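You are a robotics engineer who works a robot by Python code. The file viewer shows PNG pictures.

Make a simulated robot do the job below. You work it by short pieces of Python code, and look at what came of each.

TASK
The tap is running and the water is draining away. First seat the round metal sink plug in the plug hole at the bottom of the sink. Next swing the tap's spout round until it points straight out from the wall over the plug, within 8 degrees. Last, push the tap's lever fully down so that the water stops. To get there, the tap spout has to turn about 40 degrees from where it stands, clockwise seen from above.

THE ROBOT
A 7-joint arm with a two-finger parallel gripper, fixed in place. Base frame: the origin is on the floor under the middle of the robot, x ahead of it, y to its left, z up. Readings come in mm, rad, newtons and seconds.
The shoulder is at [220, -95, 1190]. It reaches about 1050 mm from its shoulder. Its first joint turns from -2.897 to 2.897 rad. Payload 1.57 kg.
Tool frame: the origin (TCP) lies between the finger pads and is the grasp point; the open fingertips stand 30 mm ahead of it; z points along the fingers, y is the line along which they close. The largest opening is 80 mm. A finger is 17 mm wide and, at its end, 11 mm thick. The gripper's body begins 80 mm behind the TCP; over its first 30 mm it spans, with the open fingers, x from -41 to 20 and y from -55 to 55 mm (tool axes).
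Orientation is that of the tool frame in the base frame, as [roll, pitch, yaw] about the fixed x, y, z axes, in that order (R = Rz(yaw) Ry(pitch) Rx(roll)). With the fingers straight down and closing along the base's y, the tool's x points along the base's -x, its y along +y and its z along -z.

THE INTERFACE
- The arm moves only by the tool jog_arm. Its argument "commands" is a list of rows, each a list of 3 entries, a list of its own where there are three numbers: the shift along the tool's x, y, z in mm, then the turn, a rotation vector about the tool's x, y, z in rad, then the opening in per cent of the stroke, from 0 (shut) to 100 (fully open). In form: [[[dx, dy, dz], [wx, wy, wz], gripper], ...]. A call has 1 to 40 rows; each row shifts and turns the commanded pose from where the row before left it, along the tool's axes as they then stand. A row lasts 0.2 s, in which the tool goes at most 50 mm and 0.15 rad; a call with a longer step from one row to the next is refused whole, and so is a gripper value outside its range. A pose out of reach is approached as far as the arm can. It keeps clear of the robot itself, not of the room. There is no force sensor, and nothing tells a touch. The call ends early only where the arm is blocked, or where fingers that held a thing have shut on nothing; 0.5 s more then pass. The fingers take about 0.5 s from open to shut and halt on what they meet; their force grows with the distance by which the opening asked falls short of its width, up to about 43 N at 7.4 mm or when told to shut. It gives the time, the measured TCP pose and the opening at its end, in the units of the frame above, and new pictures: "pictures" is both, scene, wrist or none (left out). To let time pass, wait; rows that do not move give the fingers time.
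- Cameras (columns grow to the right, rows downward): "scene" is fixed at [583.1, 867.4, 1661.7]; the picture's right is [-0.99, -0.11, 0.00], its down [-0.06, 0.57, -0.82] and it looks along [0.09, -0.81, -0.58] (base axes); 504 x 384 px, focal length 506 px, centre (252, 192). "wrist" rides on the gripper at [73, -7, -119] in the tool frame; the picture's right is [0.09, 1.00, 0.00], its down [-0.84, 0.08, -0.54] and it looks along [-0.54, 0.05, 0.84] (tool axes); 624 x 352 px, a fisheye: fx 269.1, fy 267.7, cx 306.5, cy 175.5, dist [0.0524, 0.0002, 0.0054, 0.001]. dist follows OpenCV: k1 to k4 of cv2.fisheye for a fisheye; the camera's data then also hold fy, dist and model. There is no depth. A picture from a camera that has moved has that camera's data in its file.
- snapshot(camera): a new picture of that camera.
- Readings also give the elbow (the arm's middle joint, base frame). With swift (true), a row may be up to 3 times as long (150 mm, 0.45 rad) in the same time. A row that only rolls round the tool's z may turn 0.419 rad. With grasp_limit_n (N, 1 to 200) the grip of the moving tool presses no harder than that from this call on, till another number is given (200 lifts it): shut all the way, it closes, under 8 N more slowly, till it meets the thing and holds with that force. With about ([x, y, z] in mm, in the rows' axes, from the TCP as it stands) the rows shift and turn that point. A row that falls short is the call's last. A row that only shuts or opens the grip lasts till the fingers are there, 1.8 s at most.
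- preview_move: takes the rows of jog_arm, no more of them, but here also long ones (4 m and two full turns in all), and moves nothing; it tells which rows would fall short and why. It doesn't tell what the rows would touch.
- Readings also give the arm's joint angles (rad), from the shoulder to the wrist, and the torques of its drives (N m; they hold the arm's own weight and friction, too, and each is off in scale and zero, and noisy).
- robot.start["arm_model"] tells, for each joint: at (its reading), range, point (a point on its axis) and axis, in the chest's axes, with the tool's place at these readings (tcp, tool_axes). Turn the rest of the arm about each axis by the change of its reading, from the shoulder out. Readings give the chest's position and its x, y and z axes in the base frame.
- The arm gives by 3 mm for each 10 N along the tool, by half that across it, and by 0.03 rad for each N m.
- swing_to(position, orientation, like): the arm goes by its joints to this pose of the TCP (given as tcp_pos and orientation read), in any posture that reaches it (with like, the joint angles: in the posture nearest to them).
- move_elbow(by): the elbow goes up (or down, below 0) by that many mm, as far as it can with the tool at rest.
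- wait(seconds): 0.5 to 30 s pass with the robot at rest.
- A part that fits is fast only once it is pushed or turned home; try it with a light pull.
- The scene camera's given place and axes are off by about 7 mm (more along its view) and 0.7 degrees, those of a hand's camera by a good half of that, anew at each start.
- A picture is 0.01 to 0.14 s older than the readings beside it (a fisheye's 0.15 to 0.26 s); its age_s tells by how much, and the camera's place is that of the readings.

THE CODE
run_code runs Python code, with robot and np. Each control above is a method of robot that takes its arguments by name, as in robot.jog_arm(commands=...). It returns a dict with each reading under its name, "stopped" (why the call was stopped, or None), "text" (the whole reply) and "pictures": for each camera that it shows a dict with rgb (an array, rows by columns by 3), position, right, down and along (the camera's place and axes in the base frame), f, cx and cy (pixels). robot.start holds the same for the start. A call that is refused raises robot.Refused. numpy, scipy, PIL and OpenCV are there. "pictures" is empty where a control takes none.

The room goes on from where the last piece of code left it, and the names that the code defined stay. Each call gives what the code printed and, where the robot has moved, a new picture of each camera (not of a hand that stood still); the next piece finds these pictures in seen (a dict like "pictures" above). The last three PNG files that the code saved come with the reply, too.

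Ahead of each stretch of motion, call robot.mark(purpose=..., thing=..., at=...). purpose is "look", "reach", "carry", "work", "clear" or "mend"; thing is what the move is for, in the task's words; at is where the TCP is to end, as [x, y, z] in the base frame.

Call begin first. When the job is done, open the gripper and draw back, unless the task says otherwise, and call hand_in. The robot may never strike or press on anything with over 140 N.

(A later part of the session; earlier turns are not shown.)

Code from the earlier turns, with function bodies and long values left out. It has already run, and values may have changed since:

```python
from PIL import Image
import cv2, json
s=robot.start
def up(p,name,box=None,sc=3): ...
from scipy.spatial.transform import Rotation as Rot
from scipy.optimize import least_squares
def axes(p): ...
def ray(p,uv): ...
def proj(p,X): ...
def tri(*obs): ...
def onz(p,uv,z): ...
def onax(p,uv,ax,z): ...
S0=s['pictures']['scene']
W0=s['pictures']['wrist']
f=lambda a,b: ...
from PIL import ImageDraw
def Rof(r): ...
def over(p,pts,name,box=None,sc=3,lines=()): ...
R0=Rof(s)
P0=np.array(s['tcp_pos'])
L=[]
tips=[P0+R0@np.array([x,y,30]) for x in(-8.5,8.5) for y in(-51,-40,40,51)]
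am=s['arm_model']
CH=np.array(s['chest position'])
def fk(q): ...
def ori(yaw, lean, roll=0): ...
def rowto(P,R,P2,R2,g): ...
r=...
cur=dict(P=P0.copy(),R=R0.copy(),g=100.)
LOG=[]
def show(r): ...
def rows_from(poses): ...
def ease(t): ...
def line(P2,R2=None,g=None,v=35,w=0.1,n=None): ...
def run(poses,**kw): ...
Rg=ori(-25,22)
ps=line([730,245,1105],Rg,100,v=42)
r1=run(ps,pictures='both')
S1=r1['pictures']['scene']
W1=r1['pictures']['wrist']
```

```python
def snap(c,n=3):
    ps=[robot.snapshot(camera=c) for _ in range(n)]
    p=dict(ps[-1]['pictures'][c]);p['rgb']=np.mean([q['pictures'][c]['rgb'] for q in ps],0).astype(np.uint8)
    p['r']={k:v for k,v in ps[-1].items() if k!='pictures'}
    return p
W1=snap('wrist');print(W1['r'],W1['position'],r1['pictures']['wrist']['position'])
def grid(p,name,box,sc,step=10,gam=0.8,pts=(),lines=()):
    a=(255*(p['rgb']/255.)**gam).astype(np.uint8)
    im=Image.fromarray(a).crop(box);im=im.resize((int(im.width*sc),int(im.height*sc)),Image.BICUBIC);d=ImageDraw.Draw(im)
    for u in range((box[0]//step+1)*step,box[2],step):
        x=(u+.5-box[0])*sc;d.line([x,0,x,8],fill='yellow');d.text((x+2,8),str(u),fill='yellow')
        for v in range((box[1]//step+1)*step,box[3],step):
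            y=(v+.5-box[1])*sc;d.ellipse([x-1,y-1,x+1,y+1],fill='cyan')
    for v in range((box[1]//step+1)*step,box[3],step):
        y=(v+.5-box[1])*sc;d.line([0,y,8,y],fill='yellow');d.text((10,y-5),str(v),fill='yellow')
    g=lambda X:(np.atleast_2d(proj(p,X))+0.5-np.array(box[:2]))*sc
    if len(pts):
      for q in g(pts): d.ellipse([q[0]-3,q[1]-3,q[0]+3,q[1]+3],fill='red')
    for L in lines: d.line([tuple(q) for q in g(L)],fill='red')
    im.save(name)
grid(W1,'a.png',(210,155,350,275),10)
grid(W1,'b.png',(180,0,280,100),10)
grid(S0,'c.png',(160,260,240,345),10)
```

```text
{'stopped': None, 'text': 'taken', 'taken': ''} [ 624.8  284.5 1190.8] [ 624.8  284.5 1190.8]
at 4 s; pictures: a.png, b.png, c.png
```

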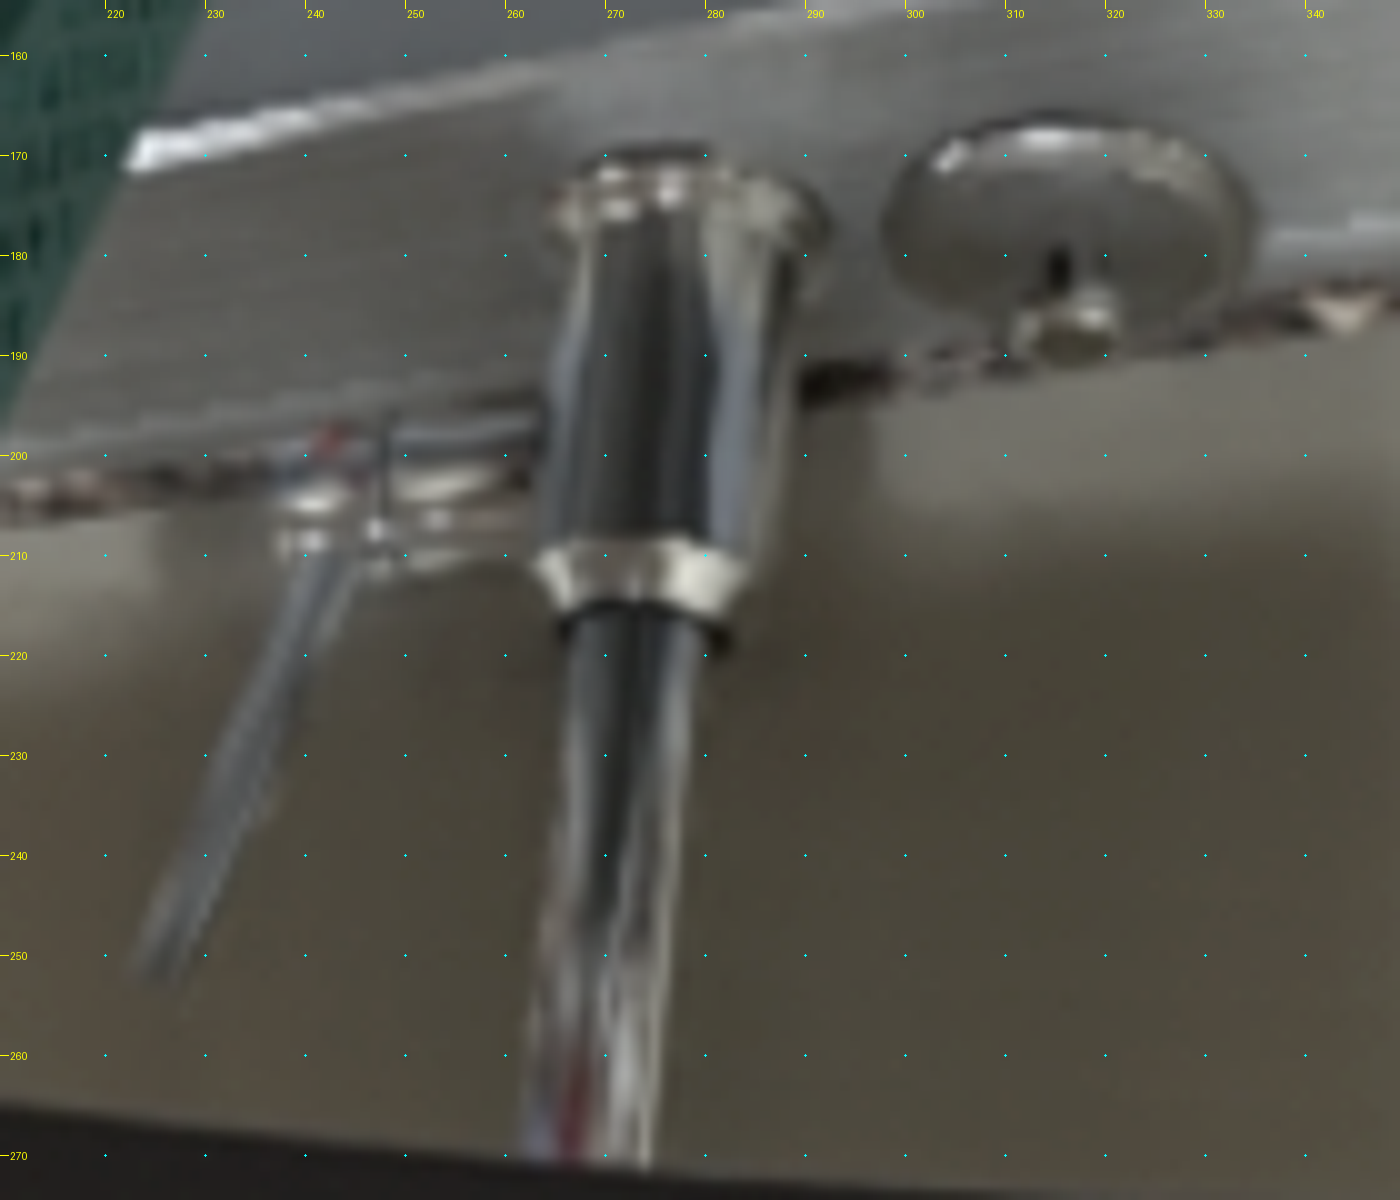

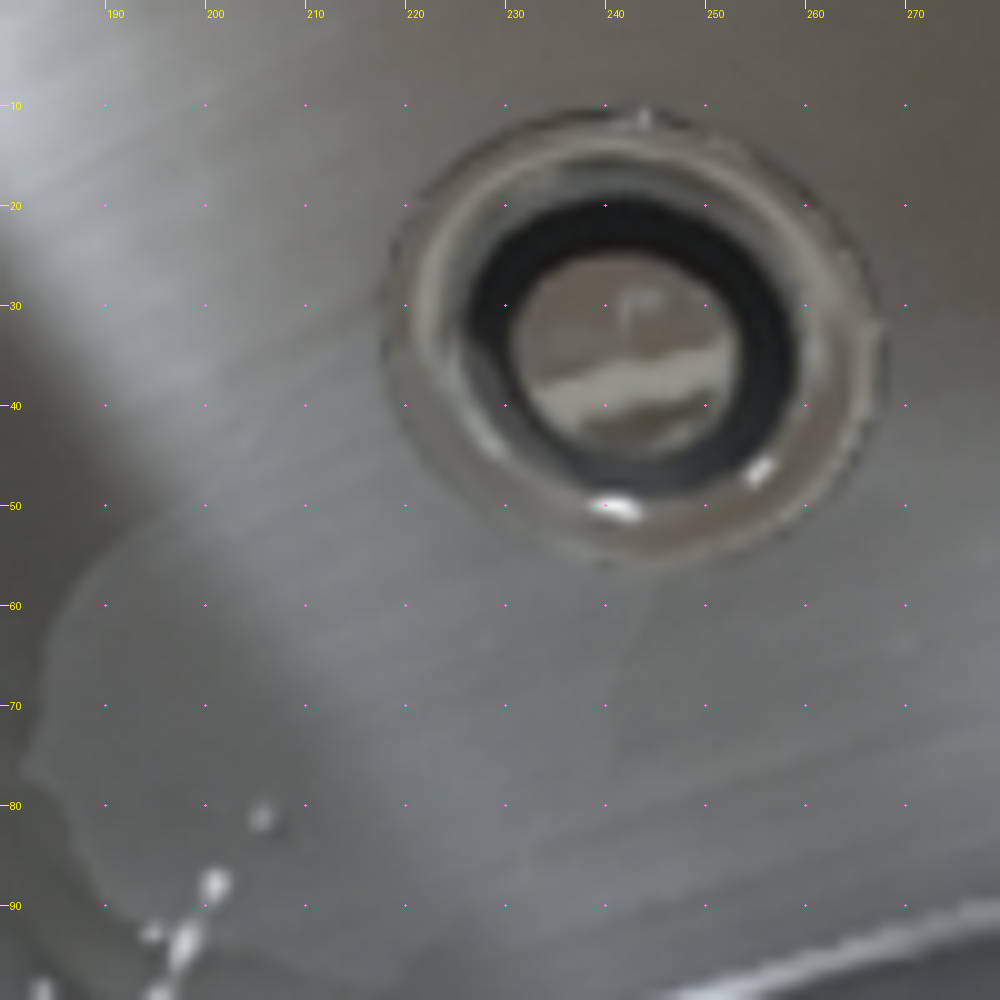

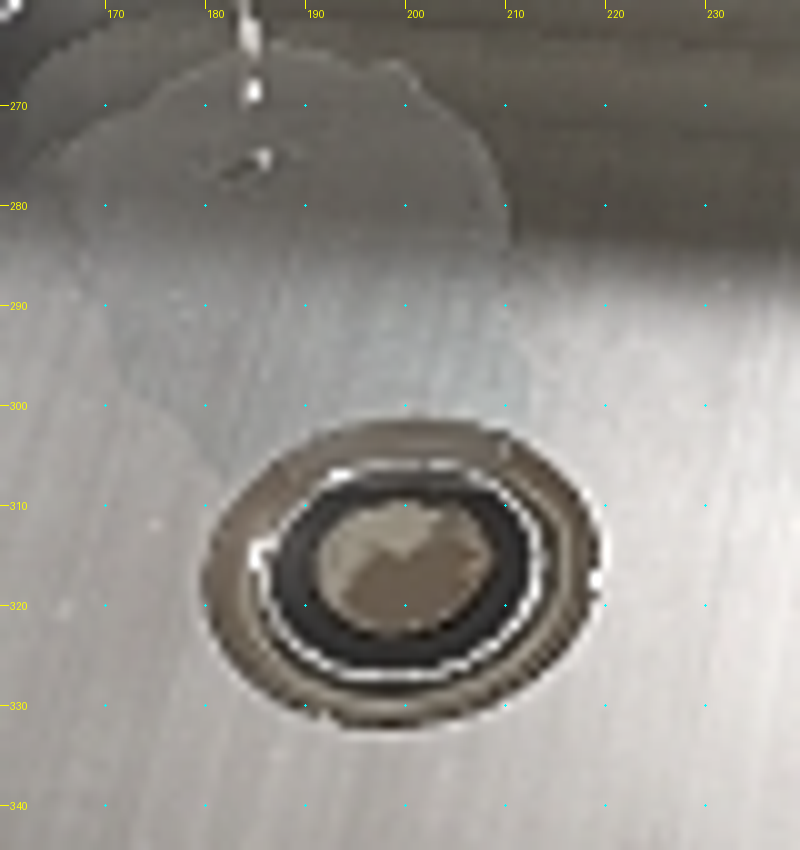

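```python
W0=dict(W0);W0['P']=P0;W0['R']=R0
W1['P']=np.array(r1['tcp_pos']);W1['R']=Rof(r1)
for W in (W0,W1): print(W['R'].T@(W['position']-W['P']),(axes(W)@W['R']).round(4))
def ortho(p,z=900,x=(430,1090),y=(-700,900),res=2.):
    X,Y=np.meshgrid(np.arange(*x,res),np.arange(*y,res),indexing='ij')
    Pn=np.stack([X.ravel(),Y.ravel(),np.full(X.size,z)],1)
    uv=proj(p,Pn).astype(np.float32)
    uv[((Pn-p['position'])@p['along'])<50]=-10
    return cv2.remap(p['rgb'],uv[:,0].reshape(X.shape),uv[:,1].reshape(X.shape),cv2.INTER_CUBIC)
Image.fromarray(np.vstack([ortho(p) for p in (S0,W0,W1)])).resize((1200,1485)).save('a.png')
print('drain',tri((S0,(199.7,316.7)),(W1,(242.8,33.5))))
print('stream',tri((S0,(185.8,275.3)),(W1,(205.6,81.2))))
print('knob',tri((S0,(79.7,269.2)),(W1,(316.5,188.5))))
print('plug',tri((S0,(81.2,275.8)),(W1,(316.3,177.5)),(W0,(207.3,252))))
print('levtip',tri((S0,(112.4,180.3)),(W1,(225,252.5))))
print('collar',tri((S0,(94,226)),(W1,(273.5,219))))
```

```text
[  74.03398688   -9.17282231 -119.65762875] [[ 9.330e-02  9.956e-01  4.000e-04]
 [-8.355e-01  7.850e-02 -5.437e-01]
 [-5.414e-01  5.050e-02  8.392e-01]]
[  73.55749698   -6.79763956 -119.99290285] [[ 9.230e-02  9.958e-01  3.000e-04]
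 [-8.377e-01  7.780e-02 -5.408e-01]
 [-5.384e-01  4.960e-02  8.412e-01]]
drain (array([782.1,  94.6, 744.9]), [9.8, 9.8])
stream (array([847. , -37.9, 737.7]), [9.7, 9.7])
knob (array([1019.2,  151.4,  927.3]), [3.5, 3.5])
plug (array([1022.5,  146.2,  900. ]), [5.9, 6.2, 3.2])
levtip (array([9.8260e+02, 1.0000e+00, 1.0516e+03]), [2.8, 2.8])
collar (array([1007.3,   76.2,  983.8]), [2.2, 2.2])
at 4 s; pictures: a.png
```

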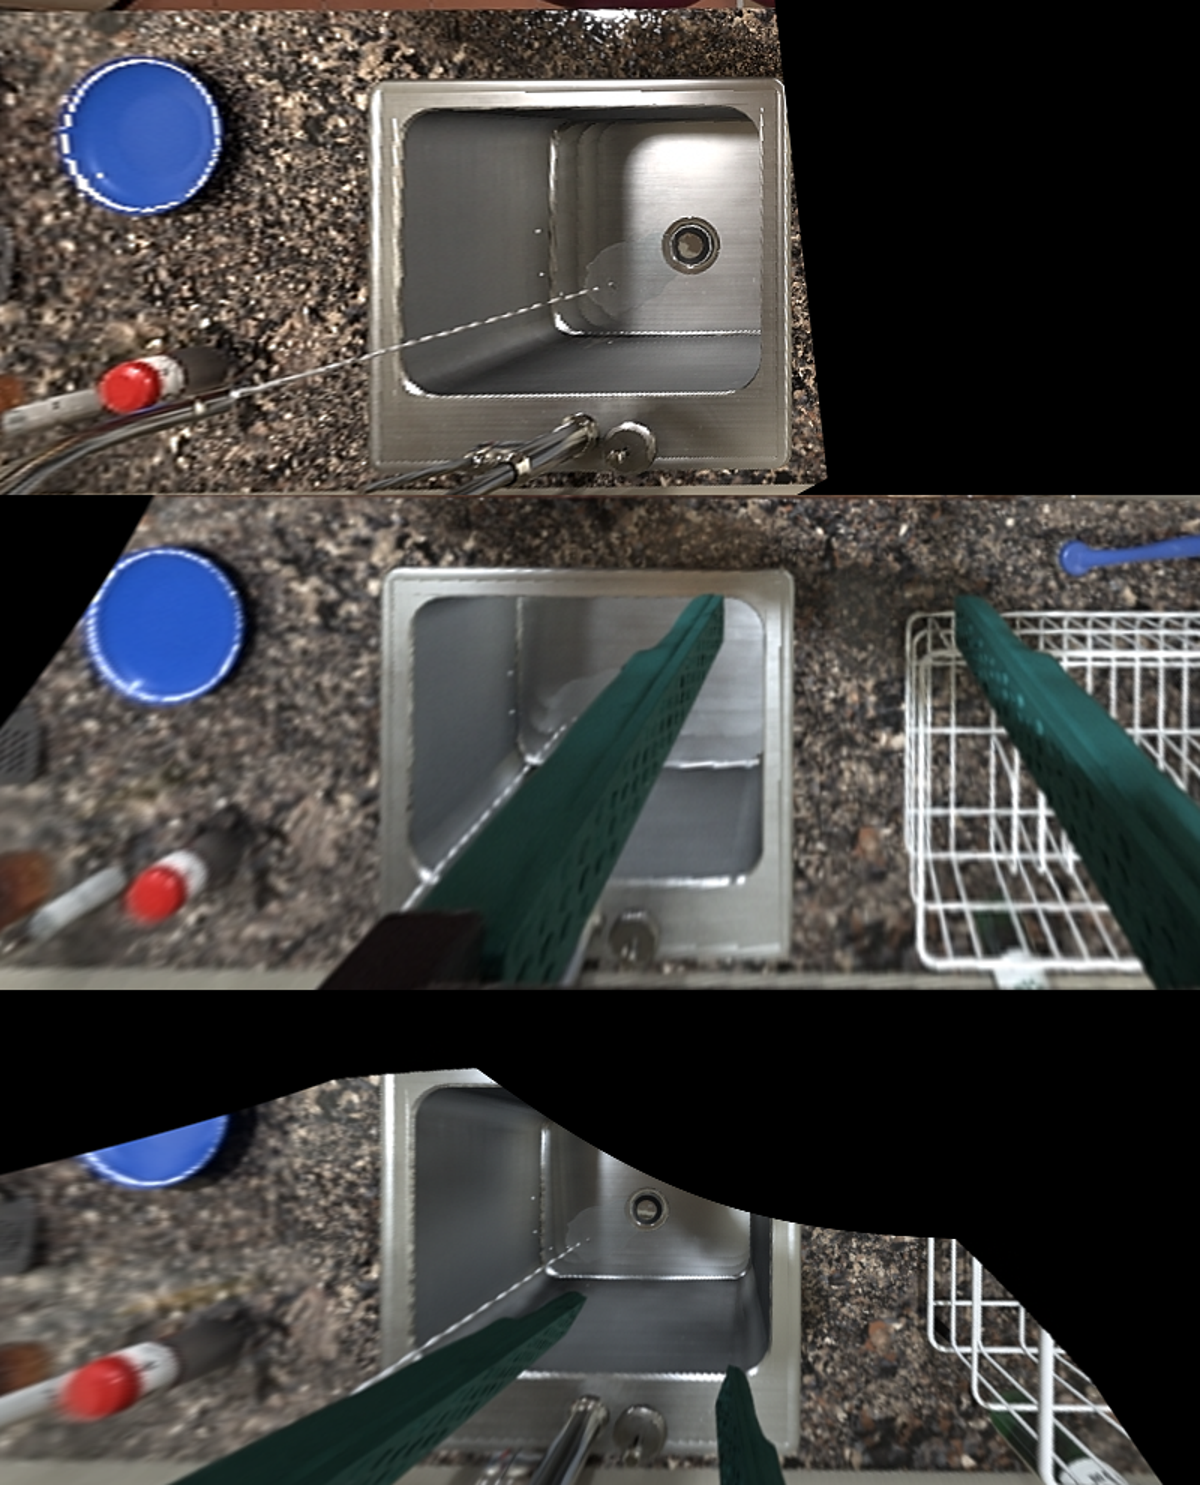

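```python
def gray(a,s1=1.2):
    g=cv2.cvtColor(a,cv2.COLOR_RGB2GRAY).astype(np.float32);return cv2.GaussianBlur(g,(0,0),s1)-cv2.GaussianBlur(g,(0,0),8)
def match(pa,pb,cells,z=900,h=14,sr=14,th=0.6,s1=1.5):
    A,B=ortho(pa,z),ortho(pb,z);a,b=gray(A,s1),gray(B,s1);out=[]
    for x,y in cells:
        i,j=int((x-430)/2),int((y+700)/2)
        if i-h-sr<0 or i+h+sr>=a.shape[0]: continue
        T=a[i-h:i+h+1,j-h:j+h+1];I=b[i-h-sr:i+h+sr+1,j-h-sr:j+h+sr+1]
        if (A[i-h:i+h+1,j-h:j+h+1].sum(2)==0).mean()>0.02 or (B[i-h:i+h+1,j-h:j+h+1].sum(2)==0).mean()>0.02: continue
        m=cv2.matchTemplate(I,T,cv2.TM_CCOEFF_NORMED);k,l=np.unravel_index(m.argmax(),m.shape)
        if m.max()<th or min(k,l)==0 or max(k,l)==2*sr: continue
        dk=.5*(m[k-1,l]-m[k+1,l])/(m[k-1,l]-2*m[k,l]+m[k+1,l]);dl=.5*(m[k,l-1]-m[k,l+1])/(m[k,l-1]-2*m[k,l]+m[k,l+1])
        Xa=np.array([430+2*i,-700+2*j,z]);Xb=Xa+[2*(k+dk-sr),2*(l+dl-sr),0]
        out.append((Xa,proj(pa,Xa),proj(pb,Xb),m.max(),(Xb-Xa)[:2]))
    return out
cl=[(x,y) for x in range(500,900,40) for y in(-245,-290,-335)]+[(x,y) for x in(760,800) for y in(-400,-450,-500,-550)]
cf=[(490,y) for y in range(-200,330,40)]
cr=[(x,y) for x in range(720,1030,35) for y in(400,435,465)]
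V=dict(S=S0,W0=W0,W1=W1)
PL=[]
for a,b,c in(('W0','W1',cl+cr),('S','W0',cl+cf),('S','W1',cl)):
    m=match(V[a],V[b],c);print(a,b,len(m))
    for X,ua,ub,sc,d in m: print('  ',X[:2],round(sc,2),d.round(1));PL.append((X,{a:ua,b:ub}))
grid(W1,'a.png',(200,105,260,175),12);grid(W1,'b.png',(350,115,410,185),12)
grid(S1,'c.png',(165,205,240,285),12)
```

```text
W0 W1 51
   [ 580 -246] 0.8 [-6.1  1.3]
   [ 620 -246] 0.95 [-6.4  0.9]
   [ 620 -290] 0.96 [-6.3  0.9]
   [ 620 -336] 0.87 [-6.4 -0.6]
   [ 660 -246] 0.95 [-6.1  1.2]
   [ 660 -290] 0.92 [-6.4  0.9]
   [ 660 -336] 0.91 [-6.4  0. ]
   [ 700 -246] 0.96 [-5.6  1.2]
   [ 700 -290] 0.95 [-5.4  0.9]
   [ 700 -336] 0.97 [-5.7  0.9]
   [ 740 -246] 0.96 [-5.1  1.2]
   [ 740 -290] 0.96 [-4.8  1.5]
   [ 740 -336] 0.97 [-5.6  1.1]
   [ 780 -246] 0.95 [-4.6  1.3]
   [ 780 -290] 0.96 [-4.3  1.3]
   [ 780 -336] 0.95 [-4.4  1. ]
   [ 820 -246] 0.98 [-4.2  1.3]
   [ 820 -290] 0.96 [-4.2  1.2]
   [ 820 -336] 0.97 [-4.2  1.2]
   [ 860 -246] 0.98 [-3.8  1.8]
   [ 860 -290] 0.97 [-4.2  1.5]
   [ 860 -336] 0.98 [-3.9  1.6]
   [ 760 -400] 0.96 [-5.  1.]
   [ 760 -450] 0.97 [-4.8  0.7]
   [ 760 -500] 0.97 [-5.4  1. ]
   [ 760 -550] 0.96 [-5.4  0.8]
   [ 800 -400] 0.89 [-4.9  1.1]
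   [ 800 -450] 0.93 [-4.2  0.8]
   [ 800 -500] 0.94 [-4.5  1.2]
   [ 800 -550] 0.92 [-4.9  0.9]
   [790 400] 0.92 [-2.9 12.2]
   [790 434] 0.87 [-3.5 12.8]
   [790 464] 0.83 [-1.7 13.1]
   [824 400] 0.93 [-2.2 12.2]
   [824 434] 0.96 [-2.6 13.2]
   [824 464] 0.91 [-2.3 13.9]
   [860 400] 0.91 [-1.6 11.8]
   [860 434] 0.95 [-1.5 13. ]
   [860 464] 0.9 [-1.  14.6]
   [894 400] 0.95 [-1.1 11.6]
   [894 434] 0.97 [-1.1 13.2]
   [894 464] 0.93 [-1.1 14.5]
   [930 400] 0.95 [-0.4 11.4]
   [930 434] 0.93 [-0.4 13. ]
   [930 464] 0.95 [-0.1 13.6]
   [964 400] 0.95 [ 0.7 11.9]
   [964 434] 0.94 [ 1.2 12.5]
   [964 464] 0.94 [ 0.6 13.9]
   [1000  400] 0.96 [ 1.4 12.1]
   [1000  434] 0.97 [ 1.5 12.4]
   [1000  464] 0.96 [ 1.1 13.6]
S W0 46
   [ 500 -246] 0.94 [-11.2  17.7]
   [ 500 -290] 0.92 [-11.5  19.1]
   [ 500 -336] 0.9 [-11.9  21. ]
   [ 540 -246] 0.94 [-11.6  17.3]
   [ 540 -290] 0.94 [-11.7  19.1]
   [ 540 -336] 0.94 [-12.5  20.5]
   [ 580 -246] 0.94 [-12.1  17.1]
   [ 580 -290] 0.95 [-12.5  19. ]
   [ 580 -336] 0.91 [-12.8  20.4]
   [ 620 -246] 0.93 [-12.5  17.4]
   [ 620 -290] 0.93 [-13.5  19. ]
   [ 620 -336] 0.91 [-13.7  20.3]
   [ 660 -246] 0.91 [-13.5  17.1]
   [ 660 -290] 0.9 [-14.   19.3]
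   [ 660 -336] 0.9 [-14.4  20.4]
   [ 700 -246] 0.93 [-13.6  17. ]
   [ 700 -290] 0.86 [-14.3  18.4]
   [ 700 -336] 0.9 [-15.4  20.1]
   [ 740 -246] 0.93 [-14.4  16.9]
   [ 740 -290] 0.87 [-15.1  18.1]
   [ 740 -336] 0.88 [-15.6  19.8]
   [ 780 -246] 0.92 [-15.3  16.2]
   [ 780 -290] 0.9 [-15.9  17.7]
   [ 780 -336] 0.86 [-16.5  20. ]
   [ 820 -246] 0.91 [-15.8  16.6]
   [ 820 -290] 0.92 [-17.1  18.2]
   [ 820 -336] 0.82 [-17.4  19.9]
   [ 860 -246] 0.93 [-16.2  16.3]
   [ 860 -290] 0.91 [-16.7  17.6]
   [ 860 -336] 0.89 [-18.2  19.6]
   [ 760 -400] 0.9 [-17.   22.1]
   [ 760 -450] 0.82 [-17.8  24.1]
   [ 760 -500] 0.87 [-18.5  26.1]
   [ 800 -400] 0.85 [-17.5  21.6]
   [ 800 -450] 0.85 [-19.2  24.3]
   [ 800 -500] 0.86 [-18.7  25.1]
   [ 490 -200] 0.97 [-10.5  16.2]
   [ 490 -160] 0.98 [-10.1  15.6]
   [ 490 -120] 0.96 [-9.8 14.7]
   [490 -80] 0.98 [-9.8 13.5]
   [490 -40] 0.86 [-8.7 12.7]
   [490   0] 0.84 [-8.  11.3]
   [490  40] 0.66 [-7.5 10.2]
   [490 200] 0.73 [-6.9  7.1]
   [490 240] 0.94 [-5.5  7.2]
   [490 280] 0.95 [-5.   6.3]
S W1 28
   [ 580 -246] 0.64 [-17.8  18.5]
   [ 620 -246] 0.96 [-19.4  18. ]
   [ 620 -290] 0.91 [-19.8  19.6]
   [ 620 -336] 0.76 [-19.6  20.7]
   [ 660 -246] 0.95 [-19.4  17.9]
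   [ 660 -290] 0.94 [-20.1  20. ]
   [ 660 -336] 0.89 [-20.7  20.9]
   [ 700 -246] 0.95 [-19.5  17.9]
   [ 700 -290] 0.92 [-20.1  19.5]
   [ 700 -336] 0.88 [-20.5  21.1]
   [ 740 -246] 0.96 [-19.7  18. ]
   [ 740 -290] 0.93 [-20.2  19.5]
   [ 740 -336] 0.88 [-20.9  21. ]
   [ 780 -246] 0.93 [-20.1  17.9]
   [ 780 -290] 0.89 [-20.5  19.1]
   [ 780 -336] 0.84 [-21.2  21.2]
   [ 820 -246] 0.94 [-20.   18.2]
   [ 820 -290] 0.93 [-21.2  19.5]
   [ 820 -336] 0.83 [-21.7  21.2]
   [ 860 -246] 0.97 [-20.1  18.2]
   [ 860 -290] 0.92 [-20.3  18.9]
   [ 860 -336] 0.89 [-22.2  21.1]
   [ 760 -400] 0.91 [-22.2  22.8]
   [ 760 -450] 0.83 [-23.2  24.9]
   [ 760 -500] 0.88 [-23.9  26.9]
   [ 800 -400] 0.83 [-22.3  22.5]
   [ 800 -450] 0.81 [-23.6  25. ]
   [ 800 -500] 0.82 [-23.4  26. ]
at 4 s; pictures: a.png, b.png, c.png
```

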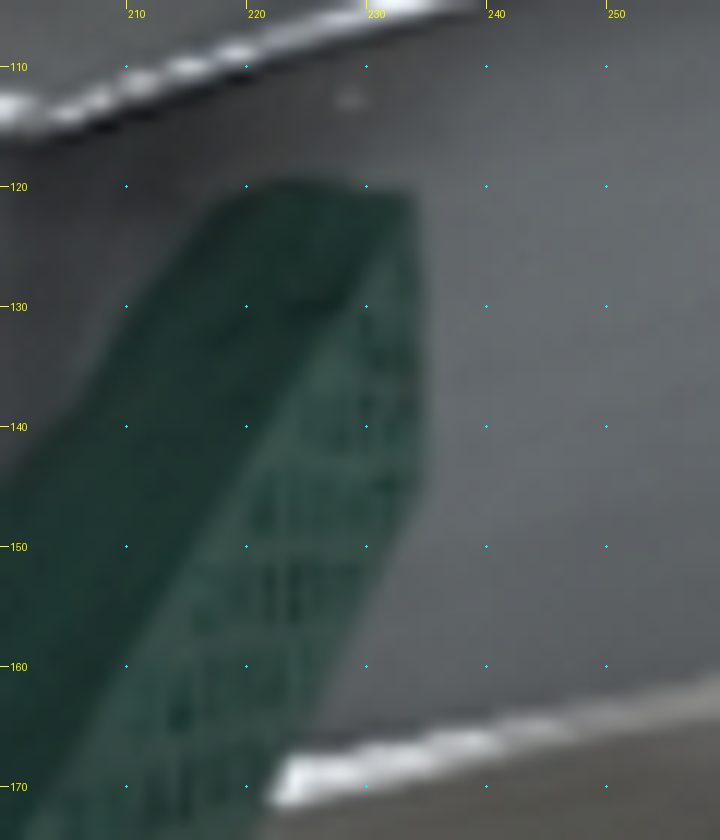

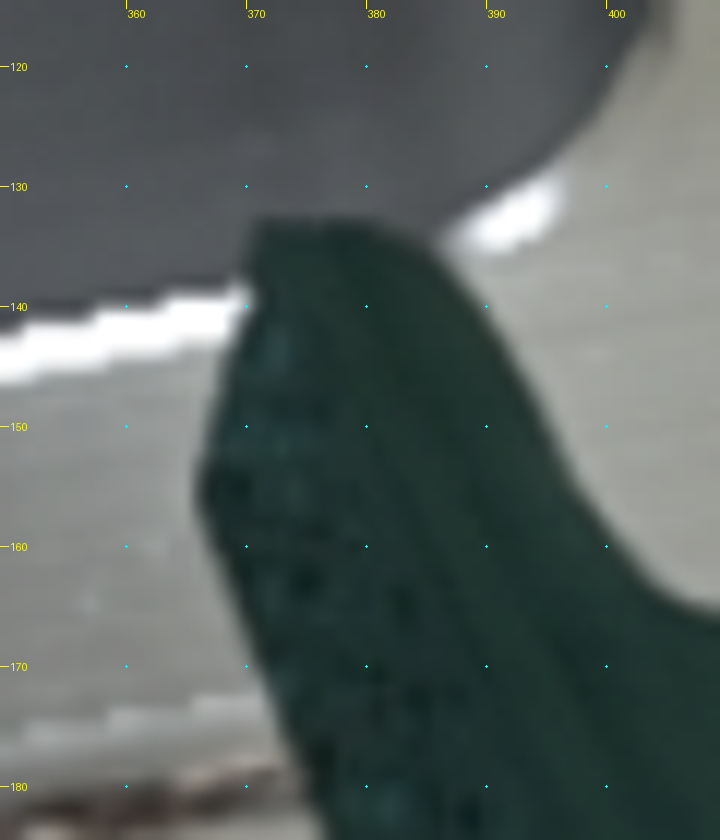

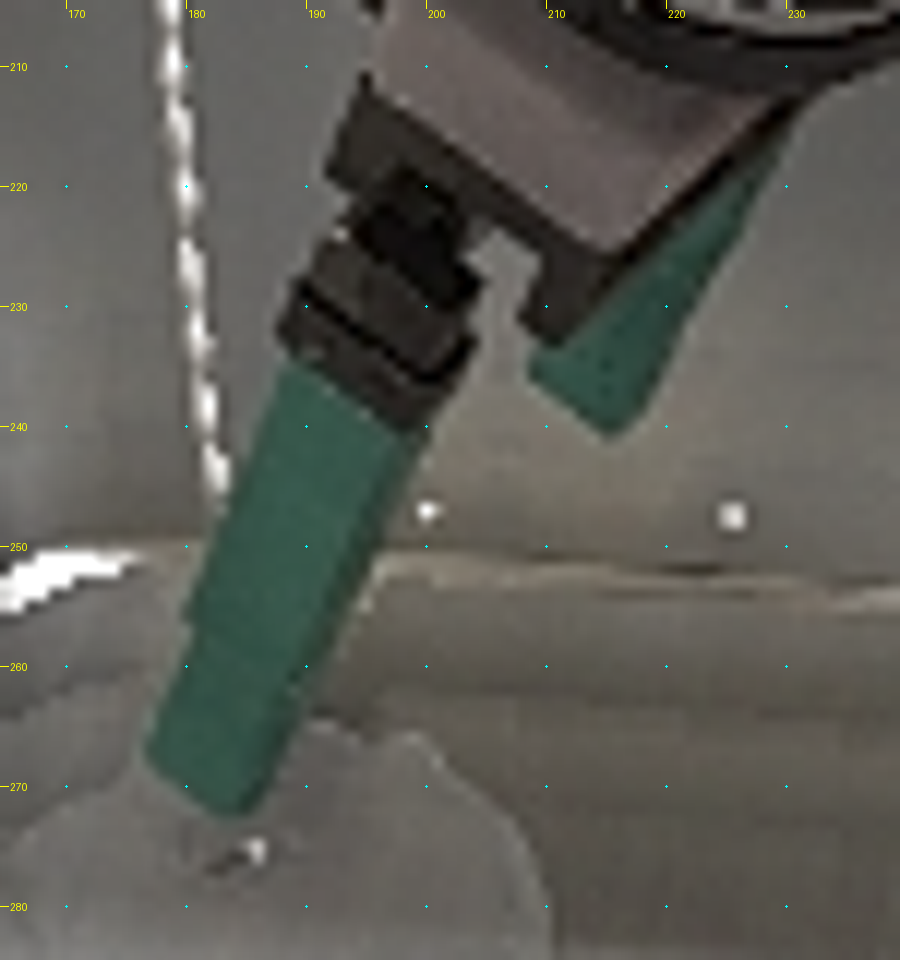

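```python
CP=np.array([73.3,-7.2,-119.4]); CA=Rot.from_matrix(np.array([axes(W)@W['R'] for W in (W0,W1)])).mean().as_matrix()
def toolpose(W):
    Rc=Rot.from_matrix(axes(W).T@CA); Rm=Rot.concatenate([Rc,Rot.from_matrix(W['R'])]).mean().as_matrix()
    return 0.5*(W['P']+W['position']-Rc.as_matrix()@CP),Rm
NP=dict(drain={'S':(199.7,316.7),'W1':(242.8,33.5)},stream={'S':(185.8,275.3),'W1':(205.6,81.2)},
 knob={'S':(79.7,269.2),'W1':(316.5,188.5)},plug={'S':(81.2,275.8),'W1':(316.3,177.5),'W0':(207.3,252)},
 levtip={'S':(112.4,180.3),'W1':(225,252.5)},collar={'S':(94,226),'W1':(273.5,219)},
 red={'S':(113.5,221),'W1':(242.5,198.5)},redlid={'S':(186.7,128.6),'W0':(55.2,214.5),'W1':(88.3,205.5)})
FT=[((8,-1,1),(234,120)),((-8,-1,1),(235,145)),((8,1,1),(370.8,132.5)),((-8,1,1),(365.8,156))]
FS=[('W0',(0,-41,30),(443.9,205.1)),('W0',(0,49,28),(462.5,259.9)),('W1',(0,-41,30),(212,238.7)),('W1',(0,49,28),(180.3,270.8))]
def setcam(p,pos,A):
    q=dict(p);q.update(position=pos,right=A[0],down=A[1],along=A[2]);return q
def BA(verbose=True):
    global CAL,C,PT,TP
    wn=[k for k in V if k!='S'];tp={k:toolpose(V[k]) for k in wn}
    def cams(x):
        c={'S':setcam(S0,S0['position']+x[0:3],axes(S0)@Rot.from_rotvec(x[3:6]).as_matrix())}
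        ct=setcam(W0,CP+x[6:9],CA@Rot.from_rotvec(x[9:12]).as_matrix());T={}
        for i,k in enumerate(wn):
            e=x[15+6*i:21+6*i];P=tp[k][0]+e[:3];R=Rot.from_rotvec(e[3:]).as_matrix()@tp[k][1];T[k]=(P,R)
            c[k]=setcam(V[k],P+R@ct['position'],axes(ct)@R.T)
        return c,ct,T
    def tr(c,ob):
        A=np.zeros((3,3));b=np.zeros(3);X=None
        for it in range(2):
          A*=0;b*=0
          for k,uv in ob.items():
            o,d=ray(c[k],uv);w=1 if X is None else (c[k]['f']/np.linalg.norm(X-o))**2;M=w*(np.eye(3)-np.outer(d,d));A+=M;b+=M@o
          X=np.linalg.solve(A,b)
        return X
    I=lambda k:setcam(V[k],np.zeros(3),np.eye(3))
    grp={}
    for X,ob in PL:
        (a,ua),(b,ub)=ob.items();grp.setdefault((a,b),[]).append((ray(I(a),ua)[1],ub))
    grp={k:(np.array([e[0] for e in v]),np.array([e[1] for e in v])) for k,v in grp.items()}
    def res(x):
        c,ct,T=cams(x);r=[x[0:3]/6,x[3:6]/.008,x[6:9]/3,x[9:12]/.005,[x[12]/20,x[13]/1.5,x[14]/1.]]
        for i in range(len(wn)): r+=[x[15+6*i:18+6*i]/.7,x[18+6*i:21+6*i]/.0015]
        for (a,b),(d,ub) in grp.items():
            d=d@axes(c[a]);o=c[a]['position'];X=o+d*((900+x[12]-o[2])/d[:,2])[:,None];r.append((proj(c[b],X)-ub).ravel()/.4)
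        for ob in NP.values():
            X=tr(c,ob)
            for k,uv in ob.items(): r.append((proj(c[k],X)-uv)/.8)
        for (a,b,_),uv in FT: r.append((proj(ct,[a,b*(40+x[13]),30+x[14]])-uv)/1.)
        for k,t,uv in FS: r.append((proj(c['S'],T[k][0]+T[k][1]@np.array(t))-uv)/1.2)
        return np.concatenate(r)
    so=least_squares(res,np.zeros(15+6*len(wn)),loss='soft_l1',x_scale='jac');x=so.x
    C,CAL,TP=cams(x);PT={n:tr(C,ob) for n,ob in NP.items()}
    print('cost',so.cost,len(so.fun));print(x[:15].round(4));print(x[15:].reshape(-1,6).round(4))
    for n,X in PT.items(): print(n,X.round(1),[np.linalg.norm(proj(C[k],X)-uv).round(1) for k,uv in NP[n].items()])
np.set_printoptions(suppress=True,legacy='1.25')
BA()
```

```text
cost 28.507282629604596 329
[  1.6908 -11.5219  -3.0861  -0.0104  -0.0054   0.0053  -4.5928   3.4347
   0.9977  -0.0017   0.0019   0.0069  13.3732   1.2634  -0.3249]
[[ 0.2116  0.0584  0.639  -0.0004  0.001  -0.0002]
 [-0.2373  0.0142 -0.5834 -0.0006 -0.0008  0.0007]]
drain [780.8  96.7 744.3] [0.5, 0.4]
stream [837.5 -17.8 757.5] [0.1, 0.1]
knob [1002.   163.5  940.3] [0.8, 0.6]
plug [1004.1  161.3  916.8] [0.1, 0.3, 0.4]
levtip [ 960.1   28.4 1063.9] [0.7, 0.5]
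collar [986.6  95.3 997.8] [0.8, 0.6]
red [971.8  35.4 959.5] [0.8, 0.6]
redlid [ 898.9 -383.9  964. ] [0.8, 0.8, 0.4]
at 4 s; pictures: none, as the robot has not moved
```

```python
print('wall',onz(C['S'],(0,377),913),onz(C['S'],(119,170),913),onz(C['W1'],(330,189.5),913))
Rg=ori(-35,22);K=np.array([1002.5,163,936.])
ps=line(K-72*Rg[:,2],Rg,55,v=38)
print(ps[-1][0],robot.preview_move(commands=rows_from(ps))['text'])
robot.mark(purpose='reach',thing='sink plug',at=(K-21*Rg[:,2]).tolist())
r2=run(ps)
def wview(r):
    W=snap('wrist');W['P']=np.array(r['tcp_pos']);W['R']=Rof(r);return W
def calib(W):
    P,R=toolpose(W);return setcam(W,P+R@CAL['position'],axes(CAL)@R.T)
def sview():
    q=dict(C['S']);q['rgb']=snap('scene')['rgb'];return q
W2=wview(r2);S2=sview()
print(toolpose(W2)[0]-cur['P'])
grid(calib(W2),'a.png',(200,50,360,170),8,pts=[PT['knob'],PT['plug']]);grid(S2,'b.png',(40,180,160,310),9,pts=[PT['knob'],PT['plug']])
```

```text
wall [1052.5  398.6  913. ] [1054.2 -233.6  913. ] [1054.8  173.1  913. ]
[ 980.40609751  178.47031707 1002.75723753] every row is in reach
{'stopped': None, 'clock': 7.2, 'tcp_pos': [980.6, 178.1, 1004.5], 'orientation': [3.141, 0.381, 2.532], 'gripper_width': 44.0, 'joint angles': [-0.541, 1.089, -0.246, 0.983, -0.424, 1.044, 0.855], 'joint torques': [0.62, -46.24, -4.07, -6.21, -0.04, -0.53, -0.35], 'elbow': [572.6, 103.9, 1355.0]}
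err [ 0.2 -0.4  1.7] [0.002 0.002 0.001]
[ 0.02772775 -0.29875415  1.71591776]
at 7 s; pictures: scene, wrist, a.png, b.png
```

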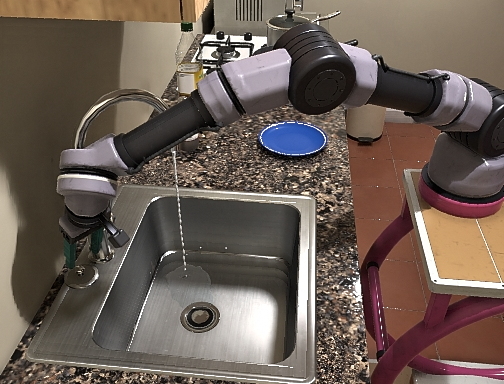

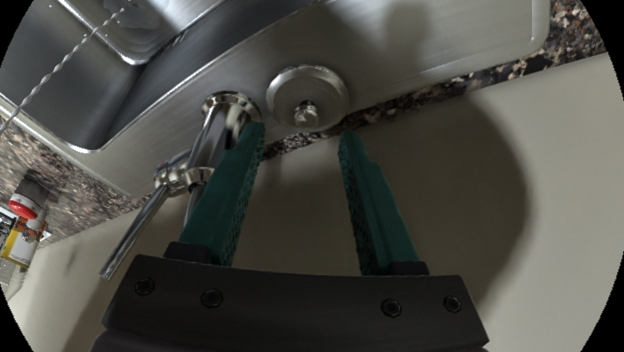

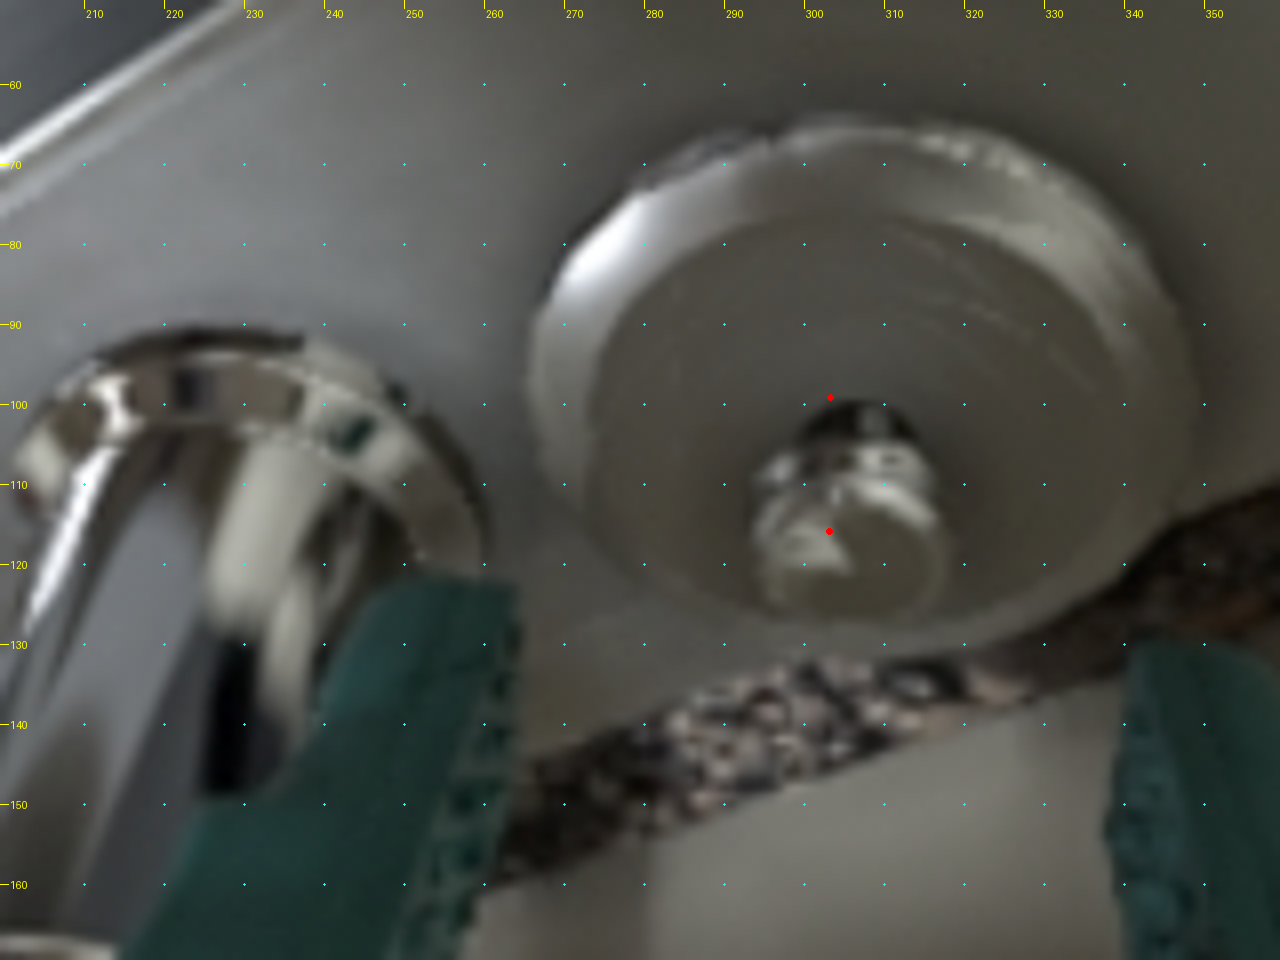

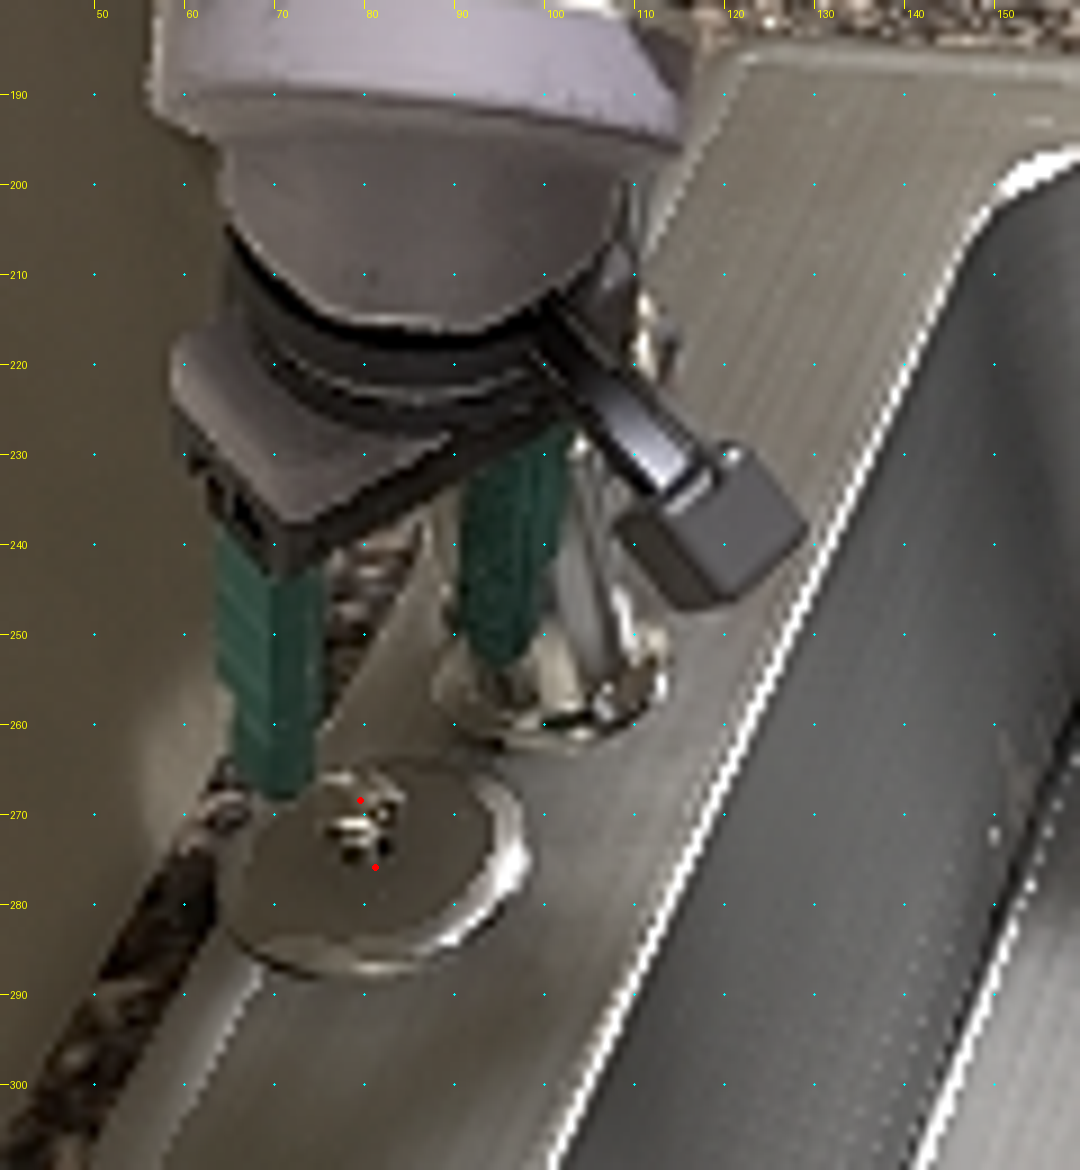

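```python
V['W2']=W2
NP['knob']['W2']=(306.5,119.5);NP['knob']['S']=(79.6,268.6)
NP['plug']['W2']=(307,101)
NP['levtip']['W2']=(104.5,276.5)
FS+=[('W2',(0,31,28),(68.7,267.8))]
BA()
def circ(c,r,z=None):
    a=np.linspace(0,2*np.pi,60);return np.stack([c[0]+r*np.cos(a),c[1]+r*np.sin(a),np.full(60,c[2] if z is None else z)],1)
def fitc(p,uvs,z):
    X=np.array([onz(p,u,z) for u in uvs])[:,:2];A=np.c_[2*X,np.ones(len(X))];s_=np.linalg.lstsq(A,(X**2).sum(1),rcond=None)[0]
    return s_[:2].round(1),np.sqrt(s_[2]+s_[:2]@s_[:2]).round(1)
for z in (916,919,922,925,928): print(z,'top flat',fitc(C['W2'],[(273,103),(278,88),(290,79),(305,76.3),(322,79),(335,88),(340,100)],z),'rim',fitc(C['W2'],[(265.5,97),(270,83),(280,73.5),(305,65.5),(330,71),(345,86),(349,101),(343,117),(328,128),(290,128),(272,115)],z))
for z in (938,941,944): print(z,'knob',fitc(C['W2'],[(294.5,120),(306,110),(317.8,119),(306,128),(298,125.5),(315,125)],z))
grid(C['W2'],'a.png',(85,130,235,290),8,pts=[PT['levtip'],PT['red'],PT['collar']])
```

```text
cost 31.094020538356187 343
[  0.8928 -10.3762  -1.3407  -0.0108  -0.0045   0.0032  -4.7178   3.2681
   1.4166  -0.0015   0.0026   0.0088  13.0306   1.1466  -0.3807]
[[ 0.1124  0.0463  1.0546 -0.0011  0.0009 -0.0001]
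 [ 0.395   0.3349 -0.2823 -0.0001 -0.0014  0.0011]
 [-0.6269 -0.3024 -0.3555 -0.      0.0001 -0.0001]]
drain [782.9  96.3 743.1] [0.5, 0.4]
stream [840.1 -18.4 756.3] [0.1, 0.1]
knob [1005.4  163.6  940.1] [0.6, 0.3, 0.2]
plug [1006.5  162.3  916.5] [0.4, 0.3, 0.5, 0.3]
levtip [ 962.6   28.5 1064.2] [0.6, 0.7, 0.2]
collar [989.1  95.4 997.6] [0.7, 0.6]
red [974.5  35.2 959.2] [0.8, 0.7]
redlid [ 901.9 -384.7  963.8] [0.7, 0.8, 0.4]
916 top flat (array([1009.5,  160.5]), 27.6) rim (array([1007.8,  162.1]), 34.2)
919 top flat (array([1007.4,  161.9]), 27.1) rim (array([1005.7,  163.4]), 33.6)
922 top flat (array([1005.3,  163.1]), 26.6) rim (array([1003.6,  164.7]), 32.9)
925 top flat (array([1003.3,  164.5]), 26.1) rim (array([1001.6,  166. ]), 32.4)
928 top flat (array([1001.2,  165.8]), 25.6) rim (array([999.5, 167.2]), 31.8)
938 knob (array([1007. ,  162.4]), 9.1)
941 knob (array([1004.6,  163.8]), 8.9)
944 knob (array([1002.3,  165.3]), 8.7)
at 7 s; pictures: a.png
```

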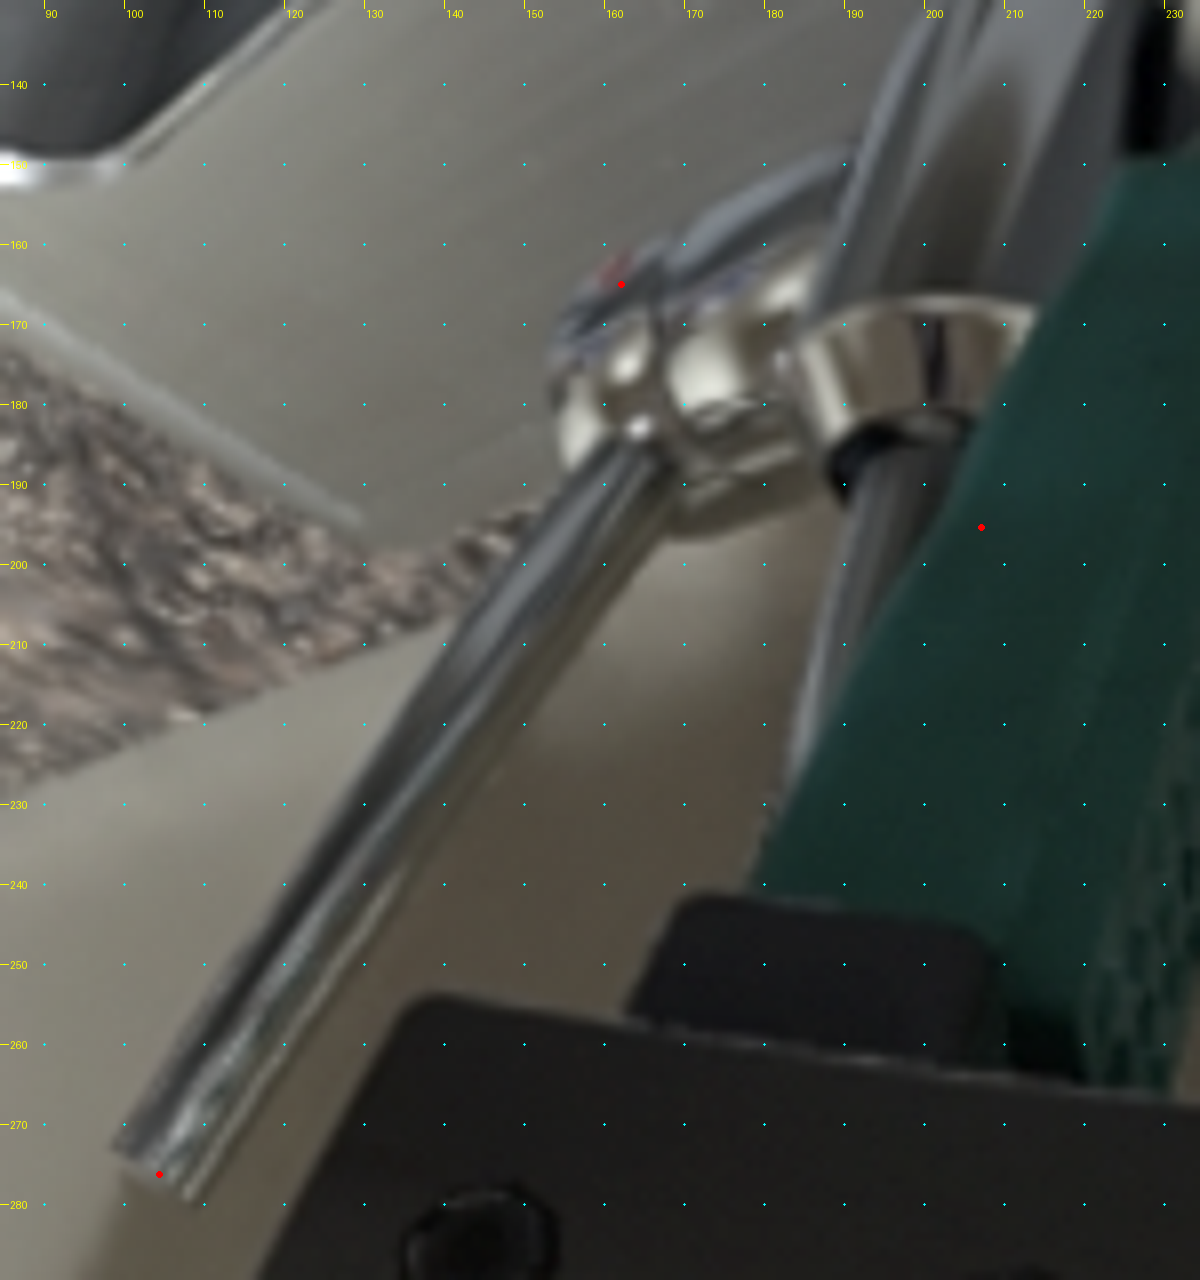

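```python
OFF=TP['W2'][0]-cur['P'];print(OFF)
cur['P']=cur['P']+OFF
K=np.array([1005.4,163.3,935.]);G=K-21.3*Rg[:,2]
ps=line(G,Rg,55,n=5)
robot.mark(purpose='reach',thing='sink plug',at=G.tolist())
r3=run(ps+[(G,Rg,55),(G,Rg,0),(G,Rg,0)],grasp_limit_n=25)
W3=wview(r3);S3=sview()
grid(calib(W3),'a.png',(220,70,390,210),8,pts=[PT['knob'],PT['plug']]);grid(S3,'b.png',(40,200,160,310),9,pts=[PT['knob'],PT['plug']])
```

```text
[-0.59917111 -0.60112843  1.36038703]
{'stopped': None, 'clock': 10.0, 'tcp_pos': [999.5, 165.9, 956.1], 'orientation': [3.141, 0.383, 2.534], 'gripper_width': 19.6, 'joint angles': [-0.508, 1.192, -0.239, 0.897, -0.41, 1.016, 0.855], 'joint torques': [1.56, -48.34, -3.94, -6.97, 0.02, -0.92, -0.29], 'elbow': [590.9, 100.9, 1312.8]}
err [ 0.6 -2.   1.4] [0.001 0.    0.003]
at 10 s; pictures: scene, wrist, a.png, b.png
```

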